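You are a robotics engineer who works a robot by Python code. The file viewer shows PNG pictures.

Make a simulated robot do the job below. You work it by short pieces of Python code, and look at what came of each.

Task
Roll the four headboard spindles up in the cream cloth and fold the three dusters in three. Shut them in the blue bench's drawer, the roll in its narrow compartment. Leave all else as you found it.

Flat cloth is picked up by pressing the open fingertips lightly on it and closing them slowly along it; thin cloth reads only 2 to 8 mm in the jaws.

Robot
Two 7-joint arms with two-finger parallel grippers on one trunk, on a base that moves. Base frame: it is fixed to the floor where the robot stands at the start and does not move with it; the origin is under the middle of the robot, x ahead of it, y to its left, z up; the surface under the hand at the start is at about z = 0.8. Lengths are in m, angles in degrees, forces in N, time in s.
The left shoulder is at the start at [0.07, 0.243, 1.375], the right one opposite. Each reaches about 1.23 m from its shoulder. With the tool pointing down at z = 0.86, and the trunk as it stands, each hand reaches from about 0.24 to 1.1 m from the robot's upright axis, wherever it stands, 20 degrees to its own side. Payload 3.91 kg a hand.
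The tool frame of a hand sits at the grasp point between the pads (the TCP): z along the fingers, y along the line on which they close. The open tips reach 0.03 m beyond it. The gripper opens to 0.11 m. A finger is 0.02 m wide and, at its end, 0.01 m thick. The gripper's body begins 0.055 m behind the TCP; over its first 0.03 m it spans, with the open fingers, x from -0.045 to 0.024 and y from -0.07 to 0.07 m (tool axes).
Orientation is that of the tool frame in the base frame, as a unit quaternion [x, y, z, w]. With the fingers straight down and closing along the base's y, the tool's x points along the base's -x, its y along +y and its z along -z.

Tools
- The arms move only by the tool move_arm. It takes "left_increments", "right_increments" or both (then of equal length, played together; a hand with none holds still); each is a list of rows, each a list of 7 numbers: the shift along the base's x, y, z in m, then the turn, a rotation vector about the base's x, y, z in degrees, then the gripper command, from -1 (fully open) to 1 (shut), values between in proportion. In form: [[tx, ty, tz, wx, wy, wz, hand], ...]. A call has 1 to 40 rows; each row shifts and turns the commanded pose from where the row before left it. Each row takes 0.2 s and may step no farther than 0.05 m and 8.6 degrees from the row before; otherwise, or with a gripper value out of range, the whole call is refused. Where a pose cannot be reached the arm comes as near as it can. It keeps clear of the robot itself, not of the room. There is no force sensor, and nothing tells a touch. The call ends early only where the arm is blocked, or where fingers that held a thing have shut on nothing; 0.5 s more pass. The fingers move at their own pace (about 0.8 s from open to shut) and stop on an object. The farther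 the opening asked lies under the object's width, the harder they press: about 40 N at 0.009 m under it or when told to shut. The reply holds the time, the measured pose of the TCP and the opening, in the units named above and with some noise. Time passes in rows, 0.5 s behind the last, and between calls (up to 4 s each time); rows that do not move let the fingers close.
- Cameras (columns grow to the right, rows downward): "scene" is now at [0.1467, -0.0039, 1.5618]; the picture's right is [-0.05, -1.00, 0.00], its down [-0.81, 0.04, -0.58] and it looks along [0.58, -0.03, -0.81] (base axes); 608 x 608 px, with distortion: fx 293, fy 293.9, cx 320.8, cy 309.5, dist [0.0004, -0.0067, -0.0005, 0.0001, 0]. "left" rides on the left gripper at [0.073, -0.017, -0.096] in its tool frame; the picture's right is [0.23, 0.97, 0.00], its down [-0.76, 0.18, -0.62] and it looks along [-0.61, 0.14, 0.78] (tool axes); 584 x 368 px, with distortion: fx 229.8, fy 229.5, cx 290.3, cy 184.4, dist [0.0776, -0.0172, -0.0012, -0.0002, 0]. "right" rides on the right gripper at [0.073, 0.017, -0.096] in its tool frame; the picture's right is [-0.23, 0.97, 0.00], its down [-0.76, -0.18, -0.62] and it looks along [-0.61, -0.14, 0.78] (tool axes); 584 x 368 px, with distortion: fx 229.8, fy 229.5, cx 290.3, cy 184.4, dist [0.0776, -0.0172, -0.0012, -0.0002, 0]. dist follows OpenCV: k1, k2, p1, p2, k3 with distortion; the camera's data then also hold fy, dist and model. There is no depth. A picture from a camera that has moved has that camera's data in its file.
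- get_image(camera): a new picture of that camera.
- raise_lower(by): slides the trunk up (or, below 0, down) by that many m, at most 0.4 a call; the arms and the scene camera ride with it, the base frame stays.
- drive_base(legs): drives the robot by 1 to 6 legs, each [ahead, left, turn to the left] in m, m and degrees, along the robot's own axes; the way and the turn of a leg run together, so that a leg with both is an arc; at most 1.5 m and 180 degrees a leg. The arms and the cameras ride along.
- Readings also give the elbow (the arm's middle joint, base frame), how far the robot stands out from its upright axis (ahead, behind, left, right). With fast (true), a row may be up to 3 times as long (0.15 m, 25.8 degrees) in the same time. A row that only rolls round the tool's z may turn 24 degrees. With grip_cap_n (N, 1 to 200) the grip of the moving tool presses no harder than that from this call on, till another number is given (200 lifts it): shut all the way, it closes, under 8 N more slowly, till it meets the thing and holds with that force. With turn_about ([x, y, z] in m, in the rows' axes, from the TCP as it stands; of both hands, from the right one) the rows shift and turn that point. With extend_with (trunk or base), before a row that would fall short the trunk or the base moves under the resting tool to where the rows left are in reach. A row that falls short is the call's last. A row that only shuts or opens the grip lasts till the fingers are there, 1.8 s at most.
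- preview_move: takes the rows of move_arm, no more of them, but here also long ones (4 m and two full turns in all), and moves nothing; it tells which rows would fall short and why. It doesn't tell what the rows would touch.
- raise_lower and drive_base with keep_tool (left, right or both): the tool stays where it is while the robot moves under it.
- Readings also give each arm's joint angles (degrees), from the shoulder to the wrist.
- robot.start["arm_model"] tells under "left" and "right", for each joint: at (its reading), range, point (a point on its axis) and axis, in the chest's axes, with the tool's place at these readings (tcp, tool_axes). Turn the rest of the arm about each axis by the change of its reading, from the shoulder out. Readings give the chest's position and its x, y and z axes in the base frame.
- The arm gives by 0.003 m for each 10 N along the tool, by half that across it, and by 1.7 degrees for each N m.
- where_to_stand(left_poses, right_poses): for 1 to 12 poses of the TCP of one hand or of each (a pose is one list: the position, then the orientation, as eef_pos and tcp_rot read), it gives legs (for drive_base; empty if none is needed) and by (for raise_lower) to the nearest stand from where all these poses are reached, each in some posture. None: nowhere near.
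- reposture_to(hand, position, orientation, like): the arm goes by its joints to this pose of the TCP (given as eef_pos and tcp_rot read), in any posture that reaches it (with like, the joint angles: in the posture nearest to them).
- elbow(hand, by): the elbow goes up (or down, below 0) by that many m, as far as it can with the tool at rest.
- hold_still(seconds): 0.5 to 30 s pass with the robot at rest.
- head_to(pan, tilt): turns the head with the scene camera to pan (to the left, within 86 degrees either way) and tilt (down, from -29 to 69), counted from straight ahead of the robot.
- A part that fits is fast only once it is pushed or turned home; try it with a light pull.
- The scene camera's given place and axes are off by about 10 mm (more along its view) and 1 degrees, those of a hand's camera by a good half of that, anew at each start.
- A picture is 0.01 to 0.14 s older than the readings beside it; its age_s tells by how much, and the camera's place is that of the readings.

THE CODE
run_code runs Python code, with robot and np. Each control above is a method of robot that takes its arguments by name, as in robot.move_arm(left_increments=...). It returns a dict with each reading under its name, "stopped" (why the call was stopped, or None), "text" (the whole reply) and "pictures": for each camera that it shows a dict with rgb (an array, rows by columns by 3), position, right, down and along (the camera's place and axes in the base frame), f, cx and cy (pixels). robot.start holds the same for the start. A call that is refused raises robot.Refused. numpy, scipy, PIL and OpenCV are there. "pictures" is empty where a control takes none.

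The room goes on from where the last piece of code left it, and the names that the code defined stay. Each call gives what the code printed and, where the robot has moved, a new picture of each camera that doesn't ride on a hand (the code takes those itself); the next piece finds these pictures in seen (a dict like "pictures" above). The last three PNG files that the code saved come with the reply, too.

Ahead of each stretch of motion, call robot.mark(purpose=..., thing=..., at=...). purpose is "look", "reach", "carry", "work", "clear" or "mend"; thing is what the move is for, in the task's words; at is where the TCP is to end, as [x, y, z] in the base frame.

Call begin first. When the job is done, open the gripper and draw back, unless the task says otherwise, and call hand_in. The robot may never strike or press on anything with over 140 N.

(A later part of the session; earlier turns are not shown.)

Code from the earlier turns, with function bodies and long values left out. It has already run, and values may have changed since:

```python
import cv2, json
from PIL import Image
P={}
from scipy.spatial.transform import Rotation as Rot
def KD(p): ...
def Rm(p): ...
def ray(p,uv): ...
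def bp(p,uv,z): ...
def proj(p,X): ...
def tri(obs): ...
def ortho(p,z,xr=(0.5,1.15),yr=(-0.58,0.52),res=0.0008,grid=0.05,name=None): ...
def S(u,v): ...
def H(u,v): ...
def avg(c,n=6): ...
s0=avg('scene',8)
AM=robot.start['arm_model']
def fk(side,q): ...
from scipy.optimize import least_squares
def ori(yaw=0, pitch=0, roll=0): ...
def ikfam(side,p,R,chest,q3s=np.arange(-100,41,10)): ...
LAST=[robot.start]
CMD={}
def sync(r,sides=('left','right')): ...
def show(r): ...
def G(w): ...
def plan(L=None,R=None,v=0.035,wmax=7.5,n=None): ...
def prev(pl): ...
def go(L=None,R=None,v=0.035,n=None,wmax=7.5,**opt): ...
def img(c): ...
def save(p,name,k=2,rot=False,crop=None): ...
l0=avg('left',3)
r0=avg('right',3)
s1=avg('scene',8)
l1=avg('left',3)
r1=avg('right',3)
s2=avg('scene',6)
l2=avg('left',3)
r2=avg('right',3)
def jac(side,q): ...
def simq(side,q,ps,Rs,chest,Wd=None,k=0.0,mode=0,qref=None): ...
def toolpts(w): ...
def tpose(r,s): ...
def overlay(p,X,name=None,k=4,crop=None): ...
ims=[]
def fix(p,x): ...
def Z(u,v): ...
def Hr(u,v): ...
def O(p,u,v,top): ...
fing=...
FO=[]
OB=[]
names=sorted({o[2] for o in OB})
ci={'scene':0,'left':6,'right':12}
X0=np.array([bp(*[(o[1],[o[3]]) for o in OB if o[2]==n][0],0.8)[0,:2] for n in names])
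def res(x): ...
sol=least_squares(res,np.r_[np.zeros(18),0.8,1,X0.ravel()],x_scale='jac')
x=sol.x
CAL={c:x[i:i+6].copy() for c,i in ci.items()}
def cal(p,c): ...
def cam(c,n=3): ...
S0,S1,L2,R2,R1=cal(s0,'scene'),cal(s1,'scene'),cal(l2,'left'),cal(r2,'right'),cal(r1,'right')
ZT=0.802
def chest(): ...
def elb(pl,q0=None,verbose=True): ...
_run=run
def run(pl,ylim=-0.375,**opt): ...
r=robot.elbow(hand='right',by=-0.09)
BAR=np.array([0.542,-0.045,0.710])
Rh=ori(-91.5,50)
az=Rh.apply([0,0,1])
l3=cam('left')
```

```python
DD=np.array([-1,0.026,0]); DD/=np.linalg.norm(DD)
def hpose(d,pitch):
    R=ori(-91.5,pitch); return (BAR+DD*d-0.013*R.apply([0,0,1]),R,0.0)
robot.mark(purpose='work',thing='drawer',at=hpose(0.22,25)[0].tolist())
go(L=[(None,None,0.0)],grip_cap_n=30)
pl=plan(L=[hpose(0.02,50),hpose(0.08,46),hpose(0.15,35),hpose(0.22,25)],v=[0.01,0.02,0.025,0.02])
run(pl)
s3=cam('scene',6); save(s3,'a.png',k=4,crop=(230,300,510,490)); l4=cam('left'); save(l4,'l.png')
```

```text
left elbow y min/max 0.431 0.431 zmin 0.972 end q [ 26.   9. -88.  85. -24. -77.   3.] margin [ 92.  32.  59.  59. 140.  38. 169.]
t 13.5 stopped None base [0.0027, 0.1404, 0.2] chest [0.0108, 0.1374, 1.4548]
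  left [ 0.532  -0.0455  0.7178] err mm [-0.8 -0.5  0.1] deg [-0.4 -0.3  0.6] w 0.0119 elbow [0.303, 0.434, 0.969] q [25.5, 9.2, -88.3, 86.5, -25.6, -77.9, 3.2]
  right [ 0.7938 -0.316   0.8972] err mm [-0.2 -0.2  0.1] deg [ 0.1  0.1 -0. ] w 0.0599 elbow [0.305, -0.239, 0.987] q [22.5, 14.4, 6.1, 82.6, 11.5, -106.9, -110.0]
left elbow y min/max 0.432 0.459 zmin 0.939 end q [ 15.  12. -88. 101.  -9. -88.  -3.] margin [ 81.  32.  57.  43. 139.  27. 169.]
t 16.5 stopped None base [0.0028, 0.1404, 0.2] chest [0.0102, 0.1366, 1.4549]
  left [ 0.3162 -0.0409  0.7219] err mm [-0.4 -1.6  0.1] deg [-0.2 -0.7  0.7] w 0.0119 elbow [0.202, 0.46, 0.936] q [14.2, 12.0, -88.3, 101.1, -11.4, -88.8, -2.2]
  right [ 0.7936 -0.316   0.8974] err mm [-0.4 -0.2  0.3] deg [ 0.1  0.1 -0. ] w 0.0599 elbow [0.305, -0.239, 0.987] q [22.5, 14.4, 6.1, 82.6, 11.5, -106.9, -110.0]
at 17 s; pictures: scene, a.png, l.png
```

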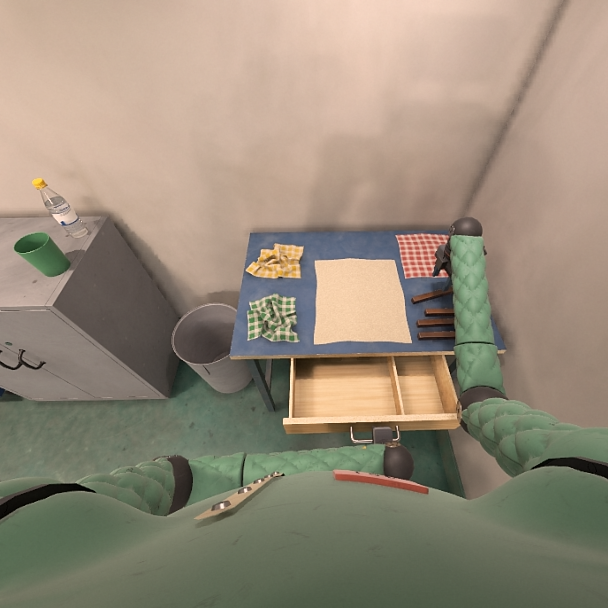

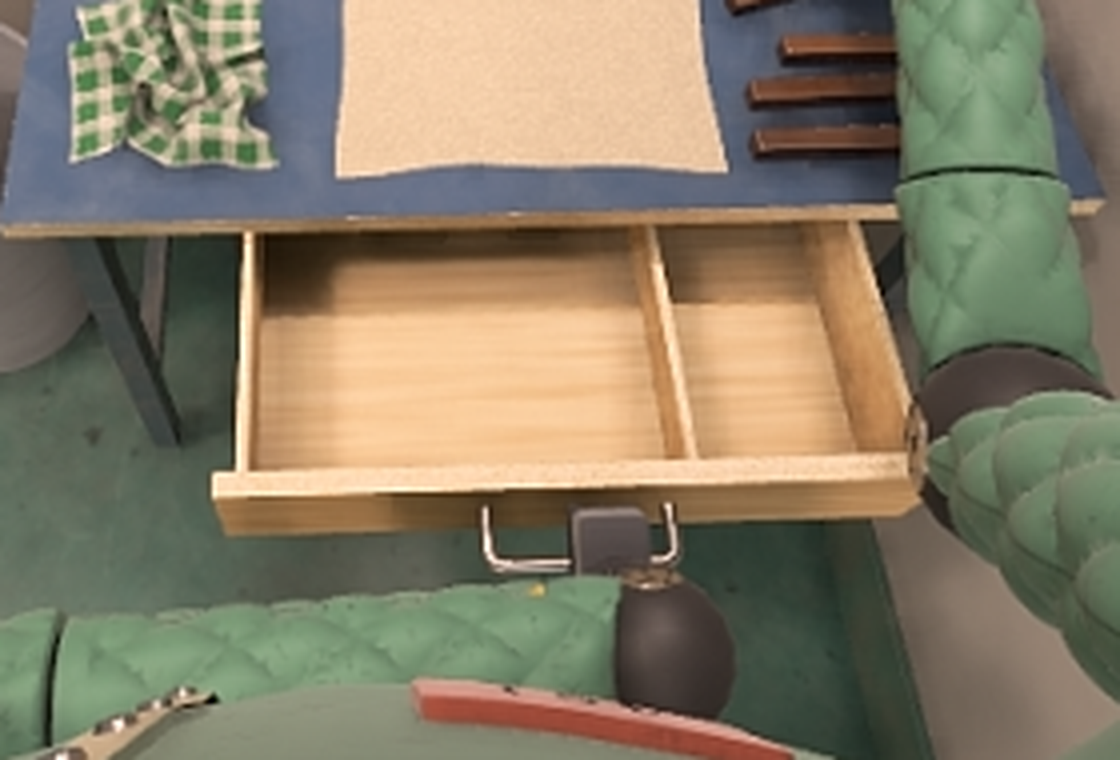

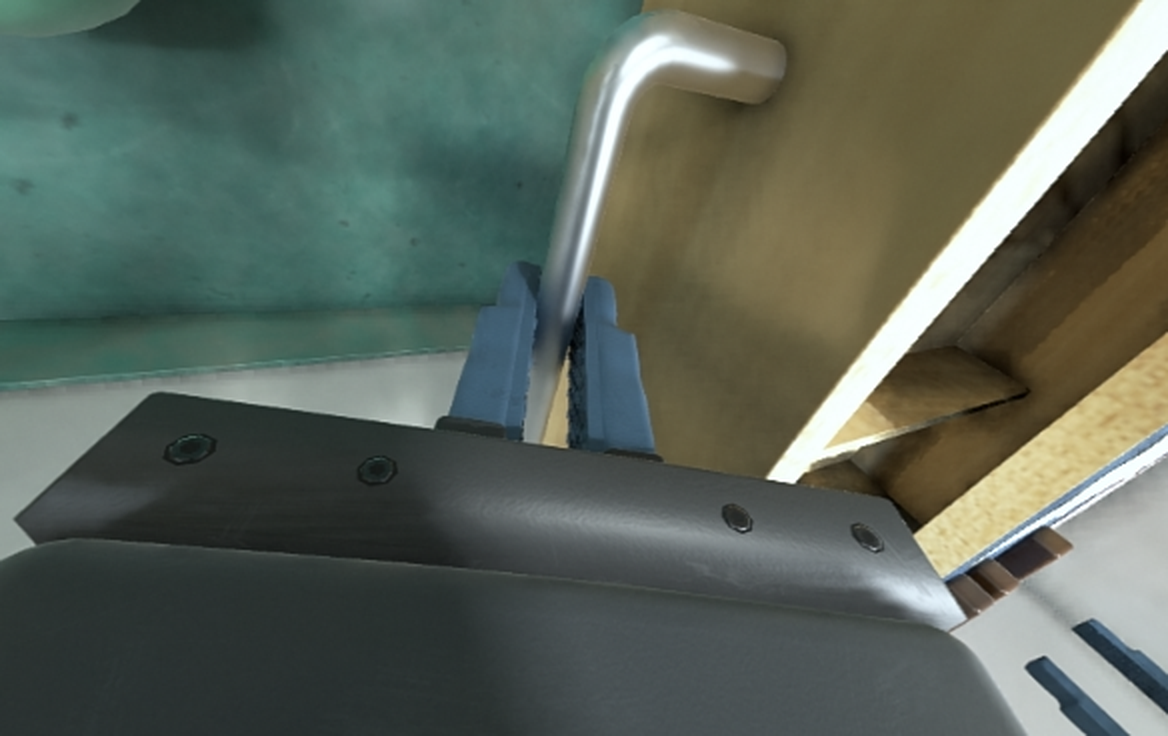

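```python
def A4(u,v): return (230+(u+.5)/4-.5,300+(v+.5)/4-.5)
def bpy(p,uv,y):
    d=ray(p,uv); t=(y-p['position'][1])/d[:,1]; return p['position']+d*t[:,None]
def bpx(p,uv,x):
    d=ray(p,uv); t=(x-p['position'][0])/d[:,0]; return p['position']+d*t[:,None]
print('front top left outer',bpx(s3,[A4(214,497)],0.581-0.22+0.007),'bottom',bpx(s3,[A4(226,535)],0.581-0.22+0.007))
for z in(0.755,0.77):
    print(z,bp(s3,[A4(214,474),A4(236,470),A4(247,470),A4(688,457),A4(698,457),A4(903,452),A4(645,228),A4(655,228),A4(850,222),A4(860,222),A4(243,235),A4(254,235)],z).round(3).tolist())
for z in(0.655,0.665,0.675):
    print(z,bp(s3,[A4(253,460),A4(264,240),A4(668,455),A4(628,232),A4(855,450),A4(800,228)],z).round(3).tolist())
for y in(-0.14,-0.15,-0.16): print(y,bpy(l4,[H(1030,393),H(955,345),H(830,450)],y).round(3).tolist())
Image.fromarray((255*(l4['rgb']/255.)**0.5).astype(np.uint8)).crop((380,60,584,290)).resize((1020,1150),Image.LANCZOS).save('a.png')
for d,pt in[(0.28,20),(0.32,20),(0.35,15),(0.38,15)]:
    pl=plan(L=[hpose(d,pt)],v=0.02); prev(pl); elb(pl)
```

```text
front top left outer [[0.368      0.22934928 0.76546002]] bottom [[0.368      0.23126343 0.64894859]]
0.755 [[0.387, 0.231, 0.755], [0.389, 0.215, 0.755], [0.389, 0.207, 0.755], [0.383, -0.123, 0.755], [0.383, -0.13, 0.755], [0.38, -0.285, 0.755], [0.572, -0.125, 0.755], [0.571, -0.134, 0.755], [0.569, -0.299, 0.755], [0.569, -0.308, 0.755], [0.58, 0.212, 0.755], [0.58, 0.203, 0.755]]
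0.77 [[0.383, 0.229, 0.77], [0.385, 0.213, 0.77], [0.385, 0.205, 0.77], [0.379, -0.118, 0.77], [0.379, -0.126, 0.77], [0.376, -0.278, 0.77], [0.564, -0.121, 0.77], [0.564, -0.129, 0.77], [0.562, -0.292, 0.77], [0.562, -0.3, 0.77], [0.573, 0.211, 0.77], [0.572, 0.202, 0.77]]
0.655 [[0.424, 0.21, 0.655], [0.623, 0.201, 0.655], [0.413, -0.135, 0.655], [0.616, -0.138, 0.655], [0.41, -0.292, 0.655], [0.613, -0.299, 0.655]]
0.665 [[0.421, 0.209, 0.665], [0.618, 0.2, 0.665], [0.41, -0.132, 0.665], [0.612, -0.135, 0.665], [0.407, -0.288, 0.665], [0.609, -0.295, 0.665]]
0.675 [[0.419, 0.208, 0.675], [0.613, 0.2, 0.675], [0.407, -0.13, 0.675], [0.607, -0.132, 0.675], [0.404, -0.284, 0.675], [0.604, -0.291, 0.675]]
-0.14 [[0.761, -0.14, 0.72], [0.767, -0.14, 0.656], [0.517, -0.14, 0.721]]
-0.15 [[0.79, -0.15, 0.715], [0.796, -0.15, 0.647], [0.532, -0.15, 0.716]]
-0.16 [[0.819, -0.16, 0.71], [0.826, -0.16, 0.638], [0.547, -0.16, 0.711]]
3 rows: every row is in reach
left elbow y min/max 0.460 0.462 zmin 0.932 end q [ 11.  13. -89. 103.  -8. -90.  -3.] margin [ 77.  35.  58.  41. 155.  25. 169.]
5 rows: every row is in reach
left elbow y min/max 0.460 0.463 zmin 0.928 end q [  9.  13. -91. 104. -11. -91.  -1.] margin [ 75.  35.  56.  40. 153.  24. 169.]
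7 rows: every row is in reach
left elbow y min/max 0.459 0.464 zmin 0.926 end q [  7.  13. -90. 105.  -7. -92.  -1.] margin [ 73.  35.  57.  39. 155.  23. 169.]
8 rows: every row is in reach
left elbow y min/max 0.460 0.465 zmin 0.924 end q [  6.  13. -92. 105.  -9. -93.  -0.] margin [ 72.  35.  55.  39. 154.  22. 169.]
at 17 s; pictures: scene, a.png
```

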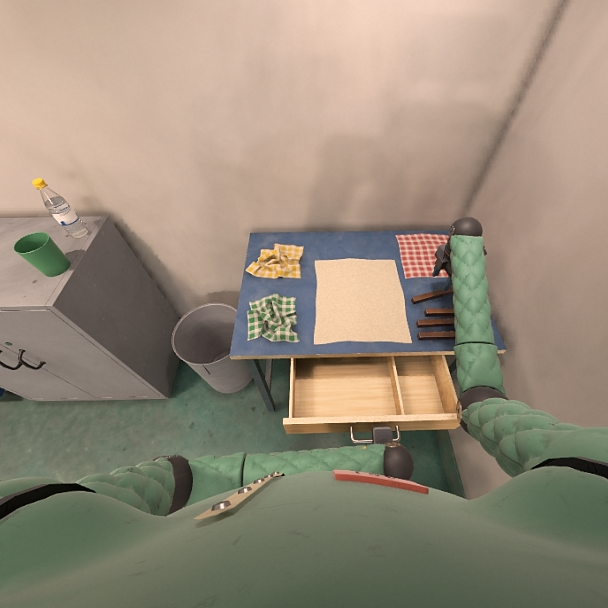

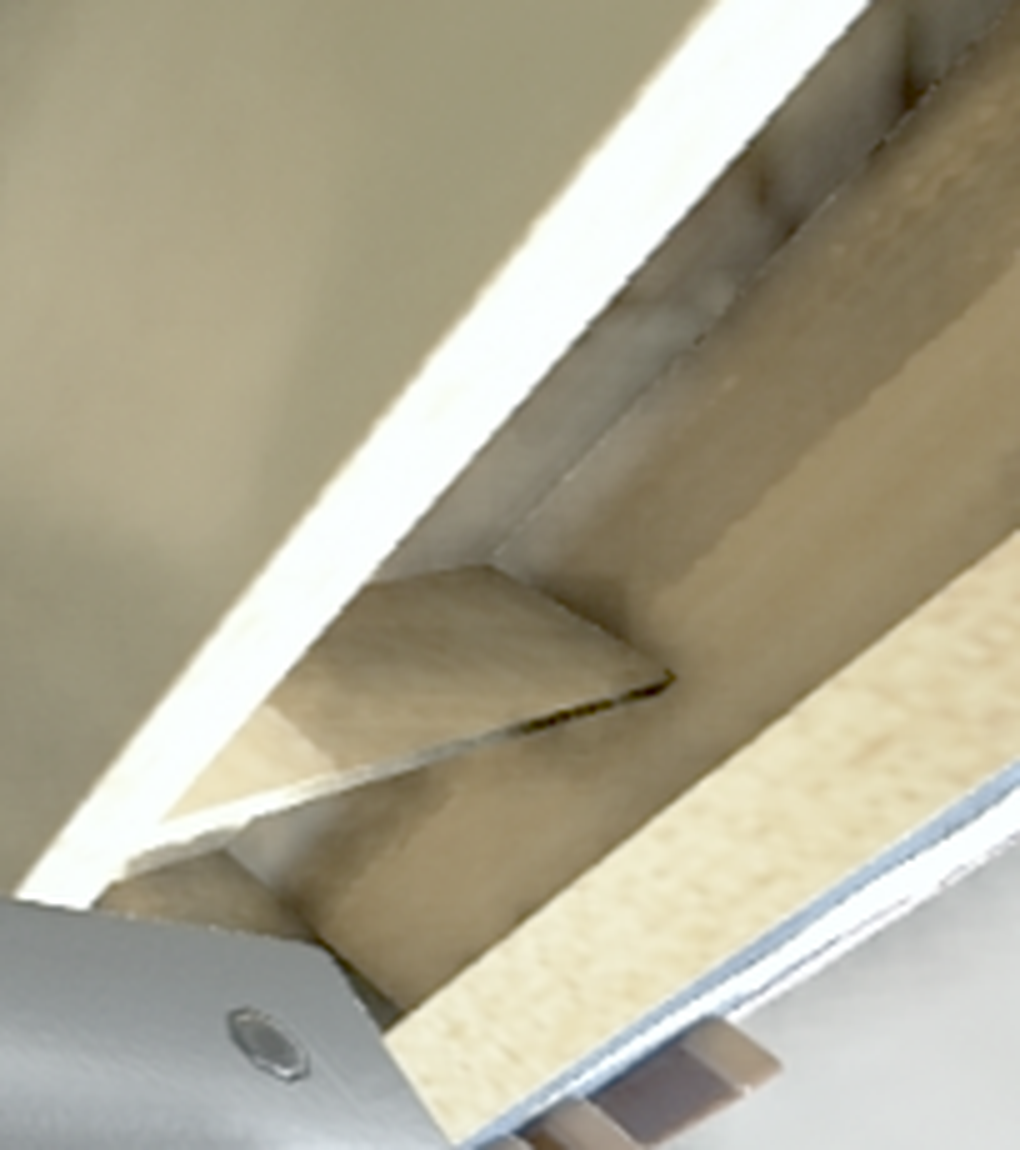

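```python
robot.mark(purpose='work',thing='drawer',at=hpose(0.305,30)[0].tolist())
go(L=[hpose(0.26,28),hpose(0.305,30)],v=[0.014,0.008],grip_cap_n=15)
s3=cam('scene',6); save(s3,'a.png',k=4,crop=(230,300,510,490)); l5=cam('left'); save(l5,'l.png')
```

```text
left elbow y min/max 0.459 0.461 zmin 0.929 end q [ 10.  13. -94. 103. -20. -91.   2.] margin [ 76.  35.  53.  41. 144.  24. 170.]
t 18.8 stopped None base [0.0027, 0.1404, 0.2] chest [0.0093, 0.1371, 1.4551]
  left [ 0.2304 -0.0386  0.7243] err mm [-0.2 -1.5  3. ] deg [-0.1 -0.3  0.5] w 0.0119 elbow [0.159, 0.462, 0.927] q [9.9, 12.2, -94.2, 102.9, -21.6, -92.2, 2.6]
  right [ 0.7939 -0.3159  0.8968] err mm [-0.1 -0.1 -0.3] deg [ 0.1  0.1 -0. ] w 0.0599 elbow [0.306, -0.239, 0.987] q [22.6, 14.4, 6.1, 82.3, 11.5, -106.7, -110.0]
at 19 s; pictures: scene, a.png, l.png
```

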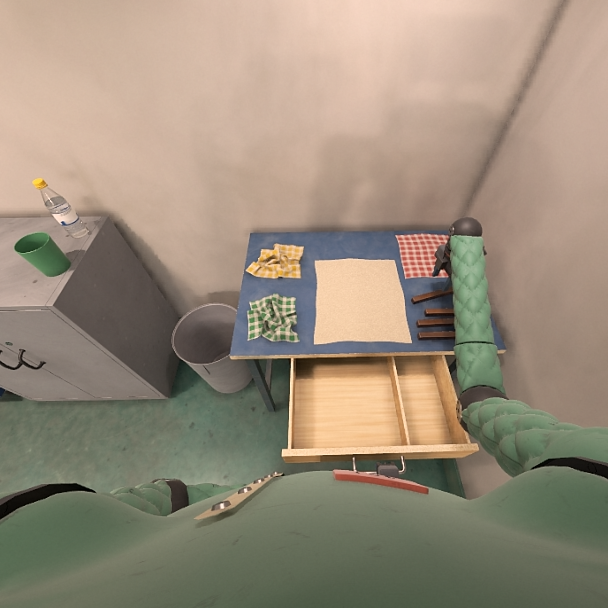

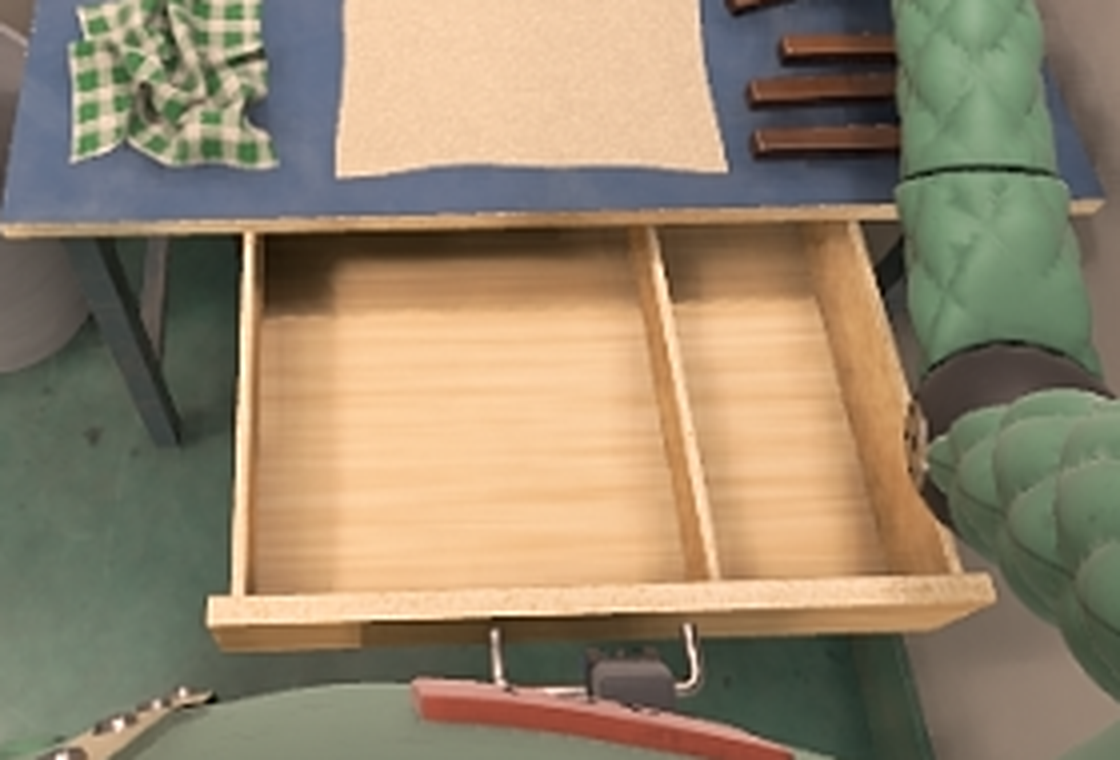

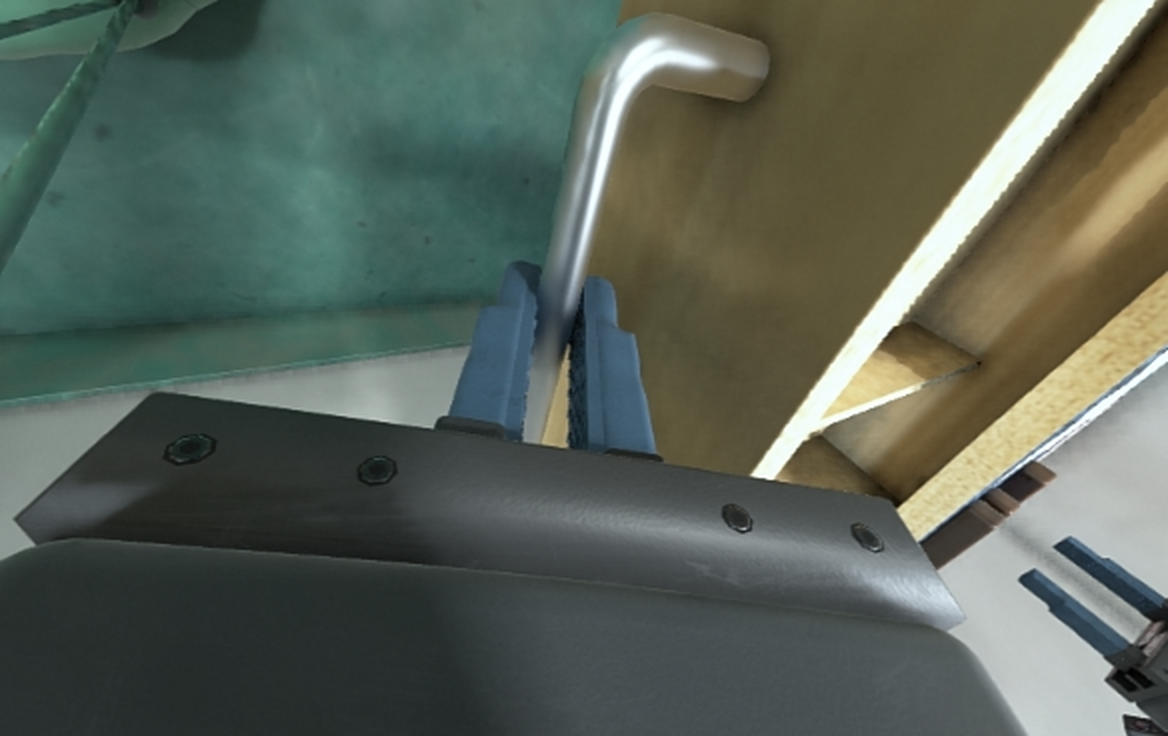

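```python
ZG=ZT+0.033
robot.mark(purpose='reach',thing='slanted spindle (left hand clears the drawer)',at=[0.7865,-0.3195,ZG])
pL,RL,_=CMD['left']; az=RL.apply([0,0,1])
pl=plan(L=[(pL,RL,0.04),(pL-0.04*az,RL,0.04),([0.27,0.02,0.86],ori(-92,25),0.04),([0.45,0.10,0.91],ori(-92,12),0.035),([0.60,0.13,0.90],ori(-92,0),0.035)],
        R=[(None,None,0.055),([0.790,-0.318,0.89],ori(104),0.05),([0.7865,-0.3195,0.865],ori(105.3),0.045),([0.7865,-0.3195,ZG],ori(105.3),0.045),(None,None,0.045)],v=0.04,n=[2,2,None,None,None])
prev(pl); run(pl,grip_cap_n=25)
r3=cam('right'); save(r3,'r.png'); l6=cam('left'); save(l6,'l.png')
```

```text
18 rows: every row is in reach
left elbow y min/max 0.461 0.572 zmin 0.928 end q [  30.   22.  -59.  105.   38. -101.  -31.] margin [ 75.  36.  52.  18. 126.  11. 141.]
right elbow y min/max -0.245 -0.241 zmin 0.984 end q [  21.   14.    5.   76.   12.  -99. -113.] margin [ 87.  37. 141.  64. 152.   9.  59.]
t 23.9 stopped None base [0.0028, 0.1404, 0.2] chest [0.0123, 0.1393, 1.4545]
  left [0.5995 0.1293 0.9018] err mm [-0.5 -0.7  1.8] deg [ 0.3 -0.3 -0.3] w 0.034 elbow [0.343, 0.559, 1.021] q [30.1, 22.2, -59.2, 106.9, 37.0, -101.9, -29.5]
  right [ 0.7855 -0.3192  0.8361] err mm [-1.   0.3  1.1] deg [ 0.2  0.3 -0.1] w 0.0448 elbow [0.287, -0.24, 0.978] q [20.3, 14.5, 5.6, 78.7, 11.9, -100.4, -113.3]
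at 24 s; pictures: scene, r.png, l.png
```

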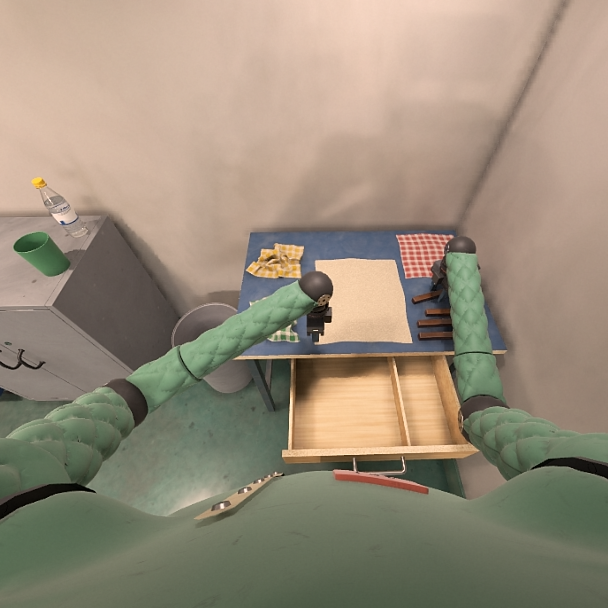

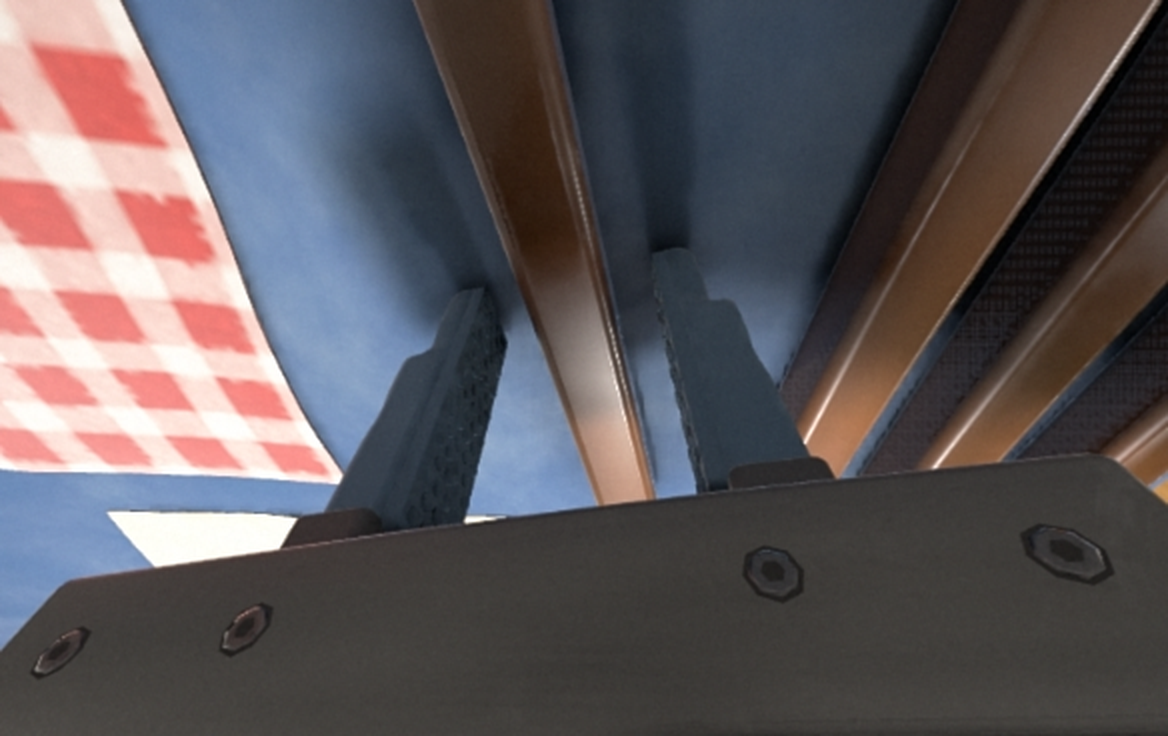

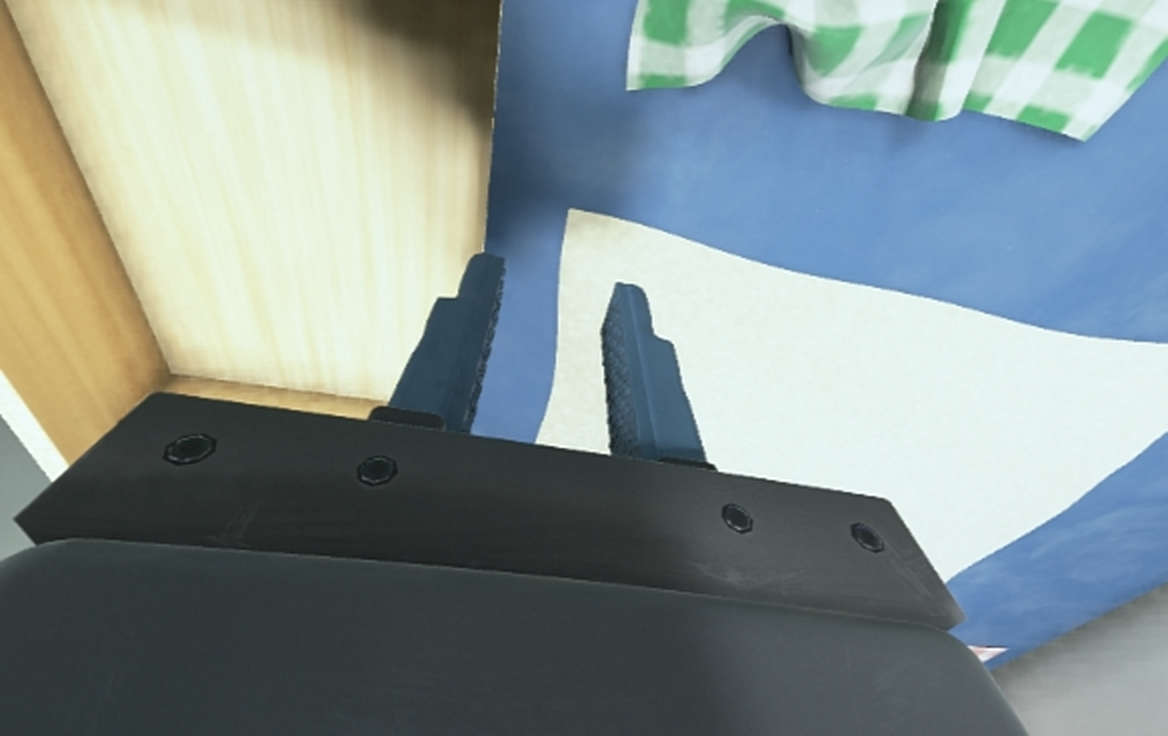

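```python
ortho(r3,ZT+0.0205,xr=(0.6,0.85),yr=(-0.42,-0.17),res=0.0003,grid=0.01,name='a.png')
robot.mark(purpose='carry',thing='slanted spindle',at=[0.744,-0.354,ZG])
go(R=[(None,None,0.0)])
go(R=[([0.780,-0.324,ZG+0.008],ori(103),0.0),([0.748,-0.351,ZG+0.006],ori(90),0.0),([0.744,-0.354,ZG+0.0005],ori(89.4),0.0)],v=0.02)
r4=cam('right'); save(r4,'r.png'); s4=cam('scene'); ortho(r4,ZT+0.0205,xr=(0.6,0.85),yr=(-0.42,-0.17),res=0.0003,grid=0.01,name='a.png');
```

```text
right elbow y min/max -0.241 -0.241 zmin 0.982 end q [  21.   14.    5.   76.   12.  -99. -114.] margin [ 87.  37. 142.  68. 152.  16.  58.]
t 25.3 stopped None base [0.0027, 0.1404, 0.2] chest [0.0118, 0.1393, 1.4545]
  left [0.5992 0.1294 0.9019] err mm [-0.8 -0.6  1.9] deg [ 0.3 -0.3 -0.3] w 0.034 elbow [0.343, 0.559, 1.021] q [30.1, 22.2, -59.2, 106.9, 37.0, -101.9, -29.5]
  right [ 0.7853 -0.3188  0.8365] err mm [-1.2  0.7  1.5] deg [ 0.2  0.  -0.1] w 0.0213 elbow [0.286, -0.24, 0.978] q [20.2, 14.5, 5.5, 78.9, 11.9, -100.2, -113.2]
right elbow y min/max -0.241 -0.236 zmin 0.967 end q [  17.   13.   11.   81.    9. -101. -102.] margin [ 83.  36. 136.  63. 153.  14.  60.]
t 26.8 stopped None base [0.0028, 0.1404, 0.2] chest [0.0116, 0.1391, 1.4545]
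  left [0.5993 0.1294 0.9018] err mm [-0.7 -0.6  1.8] deg [ 0.3 -0.3 -0.3] w 0.034 elbow [0.343, 0.559, 1.021] q [30.1, 22.2, -59.2, 106.8, 37.0, -101.9, -29.5]
  right [ 0.7432 -0.3533  0.8367] err mm [-0.8  0.7  1.2] deg [0.2 0.1 0.3] w 0.0213 elbow [0.254, -0.233, 0.963] q [16.5, 13.3, 11.9, 83.4, 9.4, -102.0, -102.9]
at 27 s; pictures: scene, r.png, a.png
```

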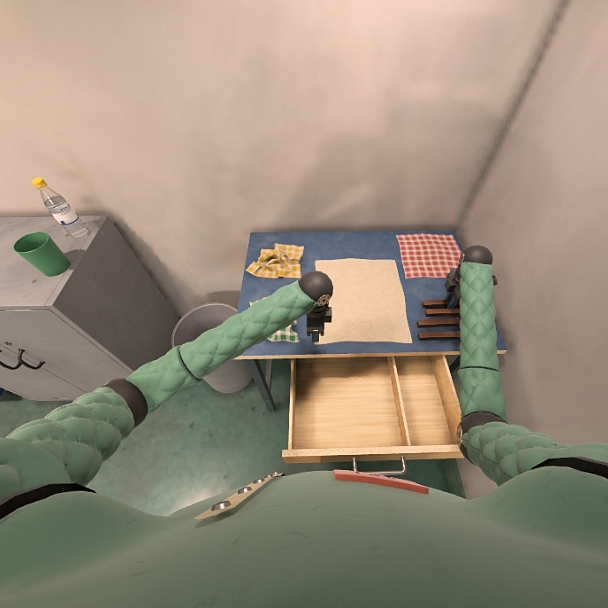

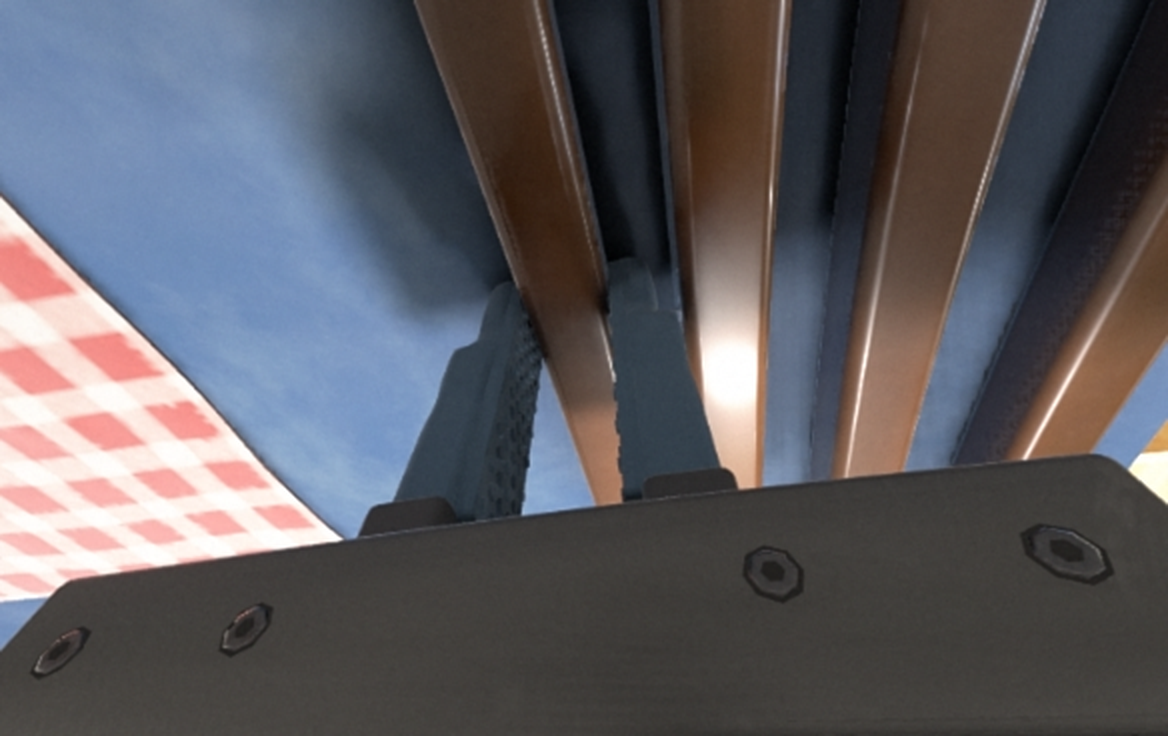

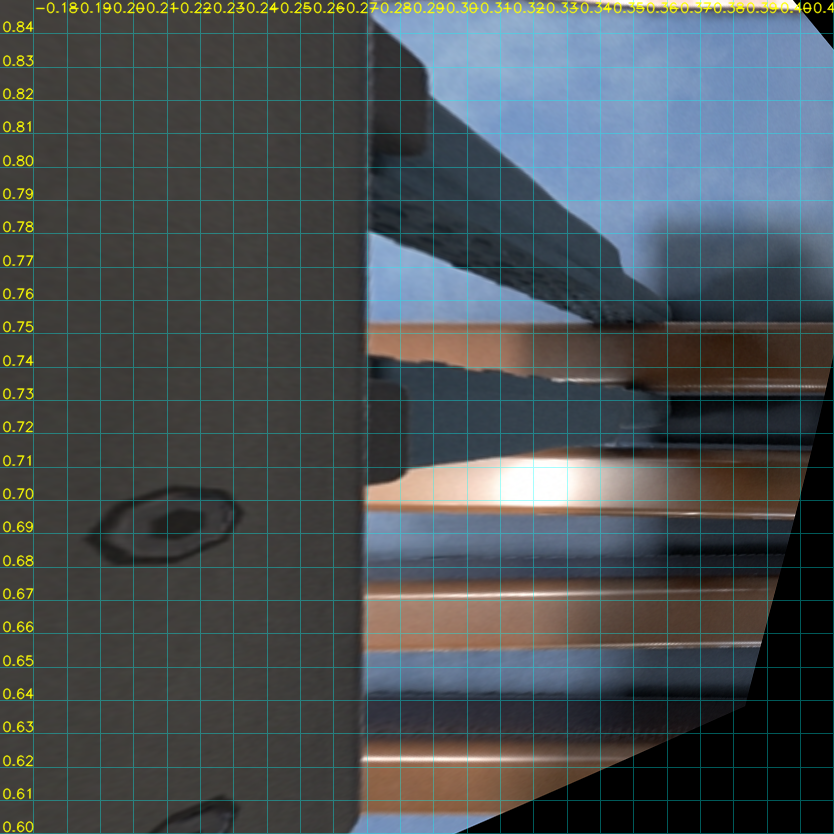

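```python
robot.mark(purpose='reach',thing='first pair of spindles',at=[0.727,-0.354,ZG])
Rr=ori(89.2)
go(R=[([0.7455,-0.354,ZG+0.0005],Rr,0.028),([0.7455,-0.354,ZG+0.026],Rr,0.028),([0.7275,-0.354,ZG+0.028],Rr,0.067),([0.727,-0.354,ZG+0.022],Rr,0.067),([0.727,-0.354,ZG+0.001],Rr,0.067)],n=[2,2,2,1,2])
r5=cam('right'); save(r5,'r.png')
```

```text
right elbow y min/max -0.236 -0.233 zmin 0.960 end q [  15.   13.   12.   84.    9. -102. -103.] margin [ 81.  36. 135.  58. 155.  10.  69.]
t 29.0 stopped None base [0.0028, 0.1404, 0.2] chest [0.0113, 0.1391, 1.4545]
  left [0.5992 0.1293 0.9019] err mm [-0.8 -0.7  1.9] deg [ 0.3 -0.3 -0.3] w 0.034 elbow [0.343, 0.559, 1.021] q [30.1, 22.2, -59.2, 106.8, 37.0, -101.9, -29.5]
  right [ 0.7263 -0.3536  0.8375] err mm [-0.7  0.4  1.5] deg [ 0.3  0.2 -0. ] w 0.0672 elbow [0.239, -0.232, 0.957] q [14.8, 13.2, 12.5, 85.8, 9.8, -102.9, -102.5]
at 29 s; pictures: scene, r.png
```

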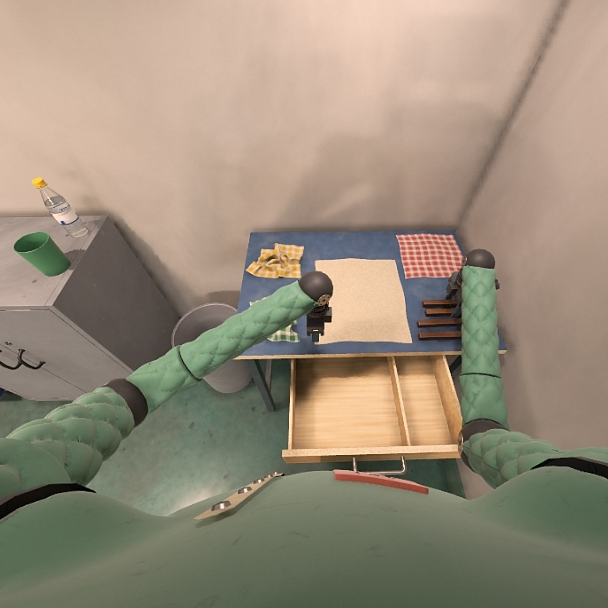

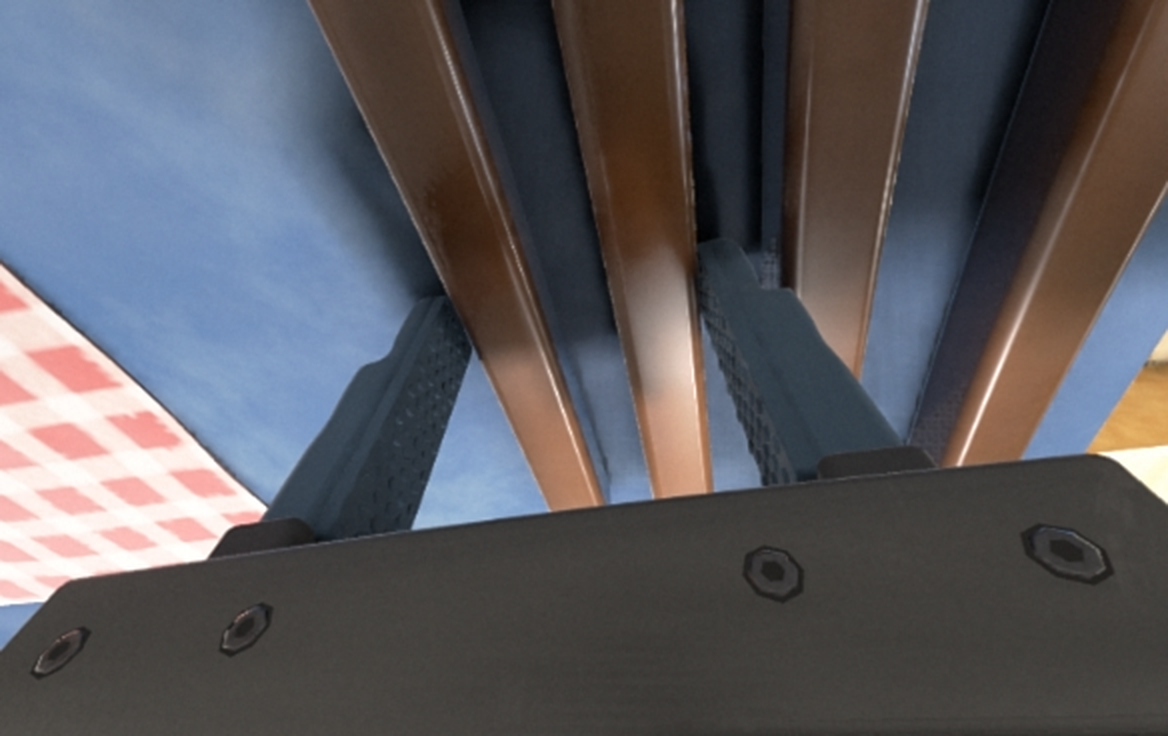

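```python
BX,BY=0.753,-0.036; Rb=ori(88)
robot.mark(purpose='carry',thing='first pair of spindles',at=[BX,BY,ZG+0.004])
r=go(R=[(None,None,0.0)])
assert 0.04<r['right_width']<0.047
go(R=[([0.729,-0.345,ZG+0.035],Rr,0.0),([0.748,-0.10,ZG+0.04],Rb,0.0),([BX,BY,ZG+0.018],Rb,0.0),([BX,BY,ZG+0.0035],Rb,0.0)],v=[0.02,0.04,0.025,0.008])
r6=cam('right'); save(r6,'r.png'); l7=cam('left'); save(l7,'l.png'); s5=cam('scene'); ortho(s5,ZT+0.012,name='o.png');
```

```text
right elbow y min/max -0.234 -0.234 zmin 0.960 end q [  15.   13.   12.   84.    9. -102. -103.] margin [ 81.  36. 135.  60. 155.  13.  69.]
t 34.1 stopped None base [0.0027, 0.1404, 0.2] chest [0.0113, 0.1392, 1.4545]
  left [0.5992 0.1294 0.9018] err mm [-0.8 -0.6  1.8] deg [ 0.3 -0.3 -0.3] w 0.034 elbow [0.343, 0.559, 1.021] q [30.1, 22.2, -59.2, 106.8, 37.0, -101.9, -29.6]
  right [ 0.7255 -0.3531  0.8378] err mm [-1.5  0.9  1.8] deg [ 0.   0.2 -0. ] w 0.0429 elbow [0.238, -0.233, 0.957] q [14.6, 13.3, 12.4, 86.0, 9.6, -102.8, -102.4]
right elbow y min/max -0.235 -0.063 zmin 0.949 end q [  16.   -4.   -3.   86.   -3. -103.  -85.] margin [ 82.  19. 135.  53. 155.   7.  70.]
t 38.2 stopped None base [0.0027, 0.1404, 0.2] chest [0.0117, 0.142, 1.4549]
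  left [0.5993 0.1309 0.9018] err mm [-0.7  0.9  1.8] deg [ 0.2 -0.3 -0.3] w 0.034 elbow [0.343, 0.559, 1.022] q [30.1, 22.2, -59.2, 106.8, 36.9, -101.9, -29.5]
  right [ 0.7516 -0.036   0.8412] err mm [-1.4  0.   2.7] deg [-0.1  0.1  0.1] w 0.0429 elbow [0.252, -0.064, 0.946] q [15.7, -3.7, -2.7, 88.9, -3.0, -104.5, -85.1]
at 41 s; pictures: scene, r.png, l.png, o.png
```

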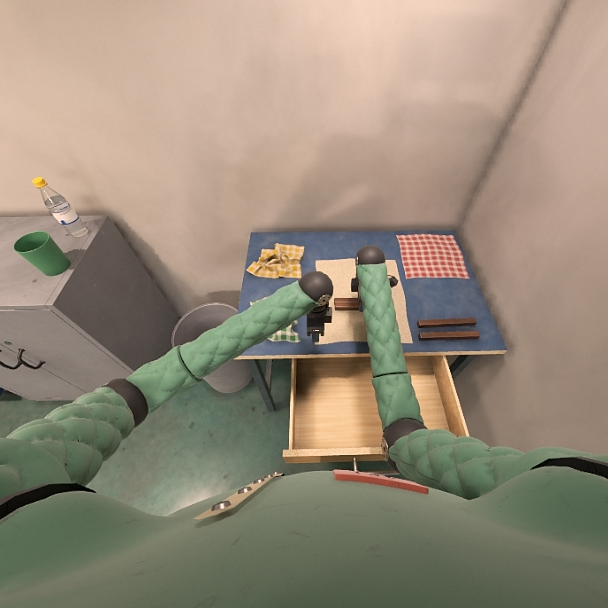

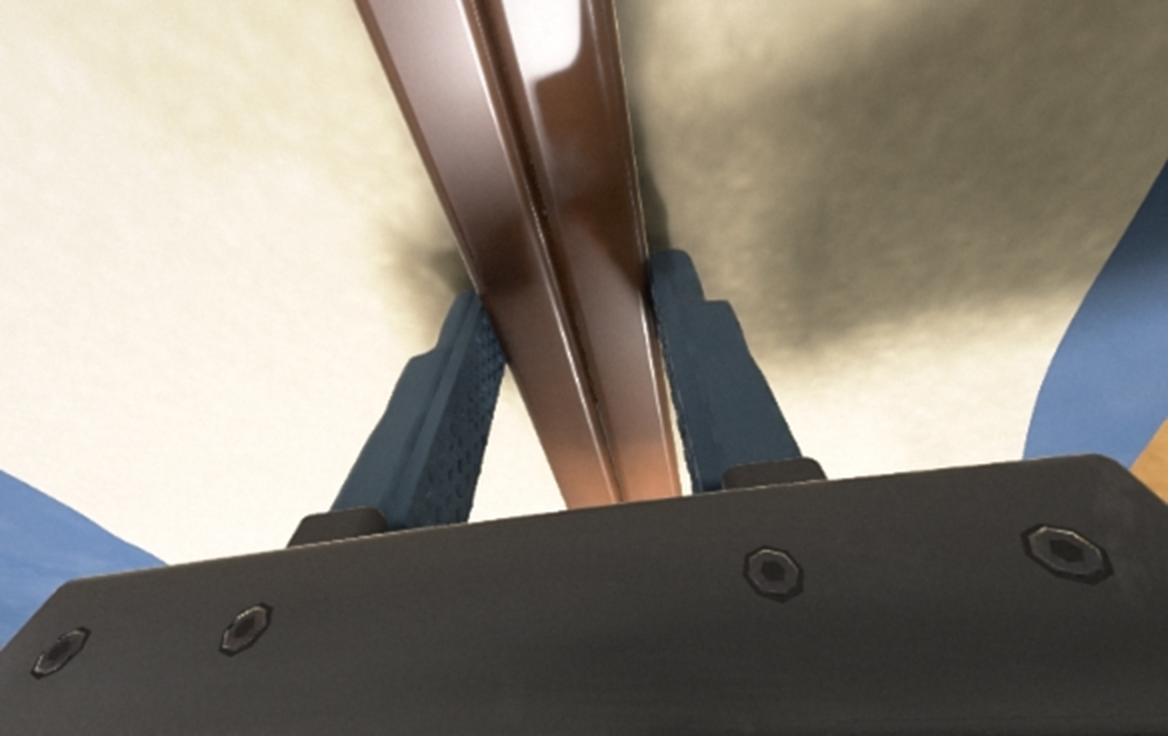

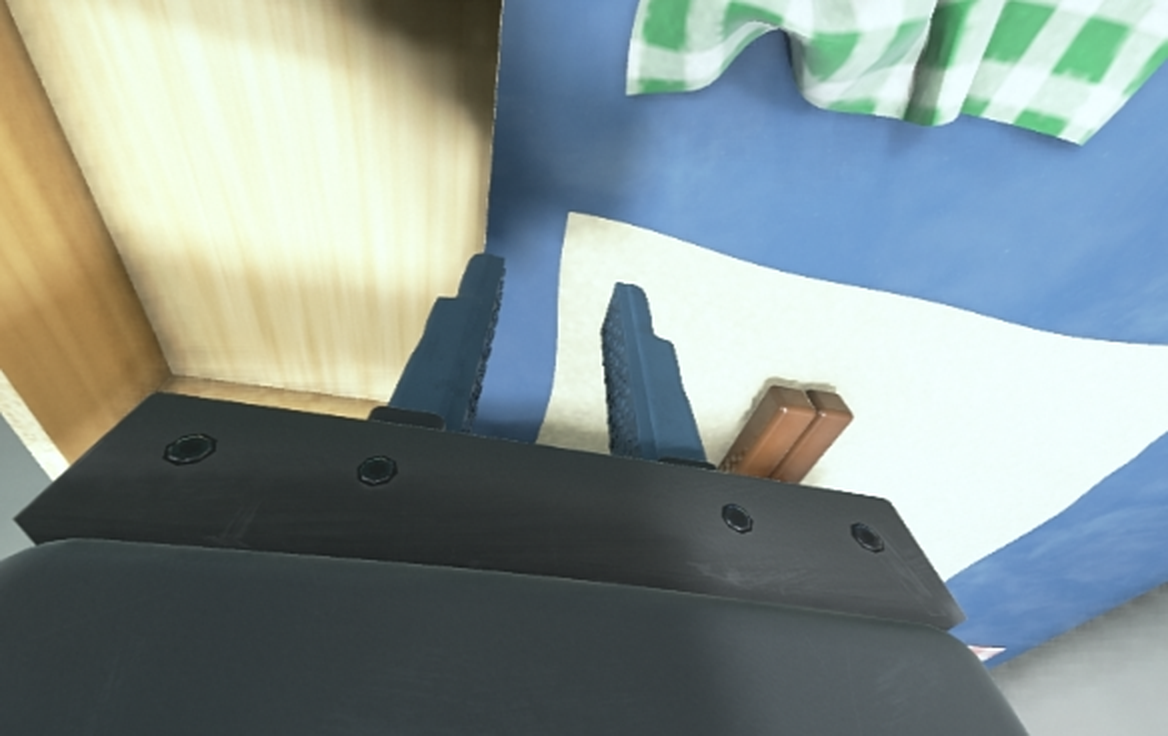

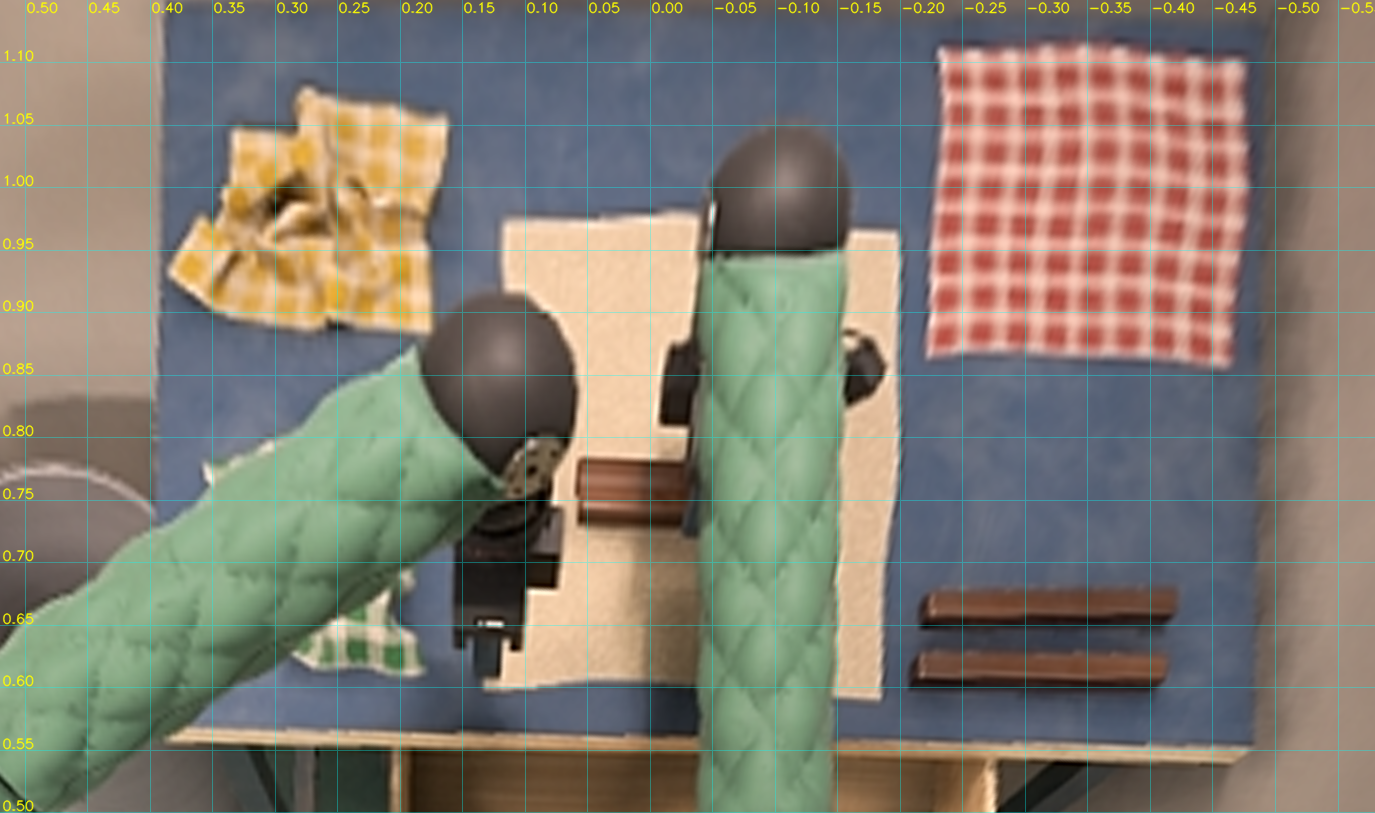

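```python
robot.mark(purpose='reach',thing='second pair of spindles',at=[0.641,-0.311,ZG])
go(R=[([BX,BY,ZG+0.0025],Rb,0.058),([BX,BY-0.004,ZG+0.04],Rb,0.062),([0.66,-0.27,ZG+0.05],ori(90),0.092),([0.642,-0.311,ZG+0.03],ori(90),0.092),([0.642,-0.311,ZG],ori(90),0.092)],v=[0.02,0.02,0.04,0.025,0.015],n=[2,None,None,None,None])
r7=cam('right'); save(r7,'r.png'); s6=cam('scene'); ortho(s6,ZT+0.023,xr=(0.55,1.0),yr=(-0.45,0.2),res=0.0005,name='o.png');
```

```text
right elbow y min/max -0.213 -0.063 zmin 0.933 end q [   5.   11.   12.   97.   10. -105. -101.] margin [ 71.  19. 134.  44. 154.   5.  71.]
t 50.6 stopped None base [0.0027, 0.1404, 0.2] chest [0.0103, 0.1396, 1.4547]
  left [0.5992 0.1294 0.9018] err mm [-0.8 -0.6  1.8] deg [ 0.3 -0.3 -0.3] w 0.034 elbow [0.344, 0.559, 1.022] q [30.2, 22.2, -59.2, 106.6, 37.0, -101.8, -29.6]
  right [ 0.6408 -0.3105  0.8372] err mm [-1.2  0.5  2.2] deg [ 0.1 -0.1  0. ] w 0.0921 elbow [0.154, -0.206, 0.93] q [5.1, 10.3, 13.1, 98.8, 9.4, -105.5, -101.5]
at 51 s; pictures: scene, r.png, o.png
```

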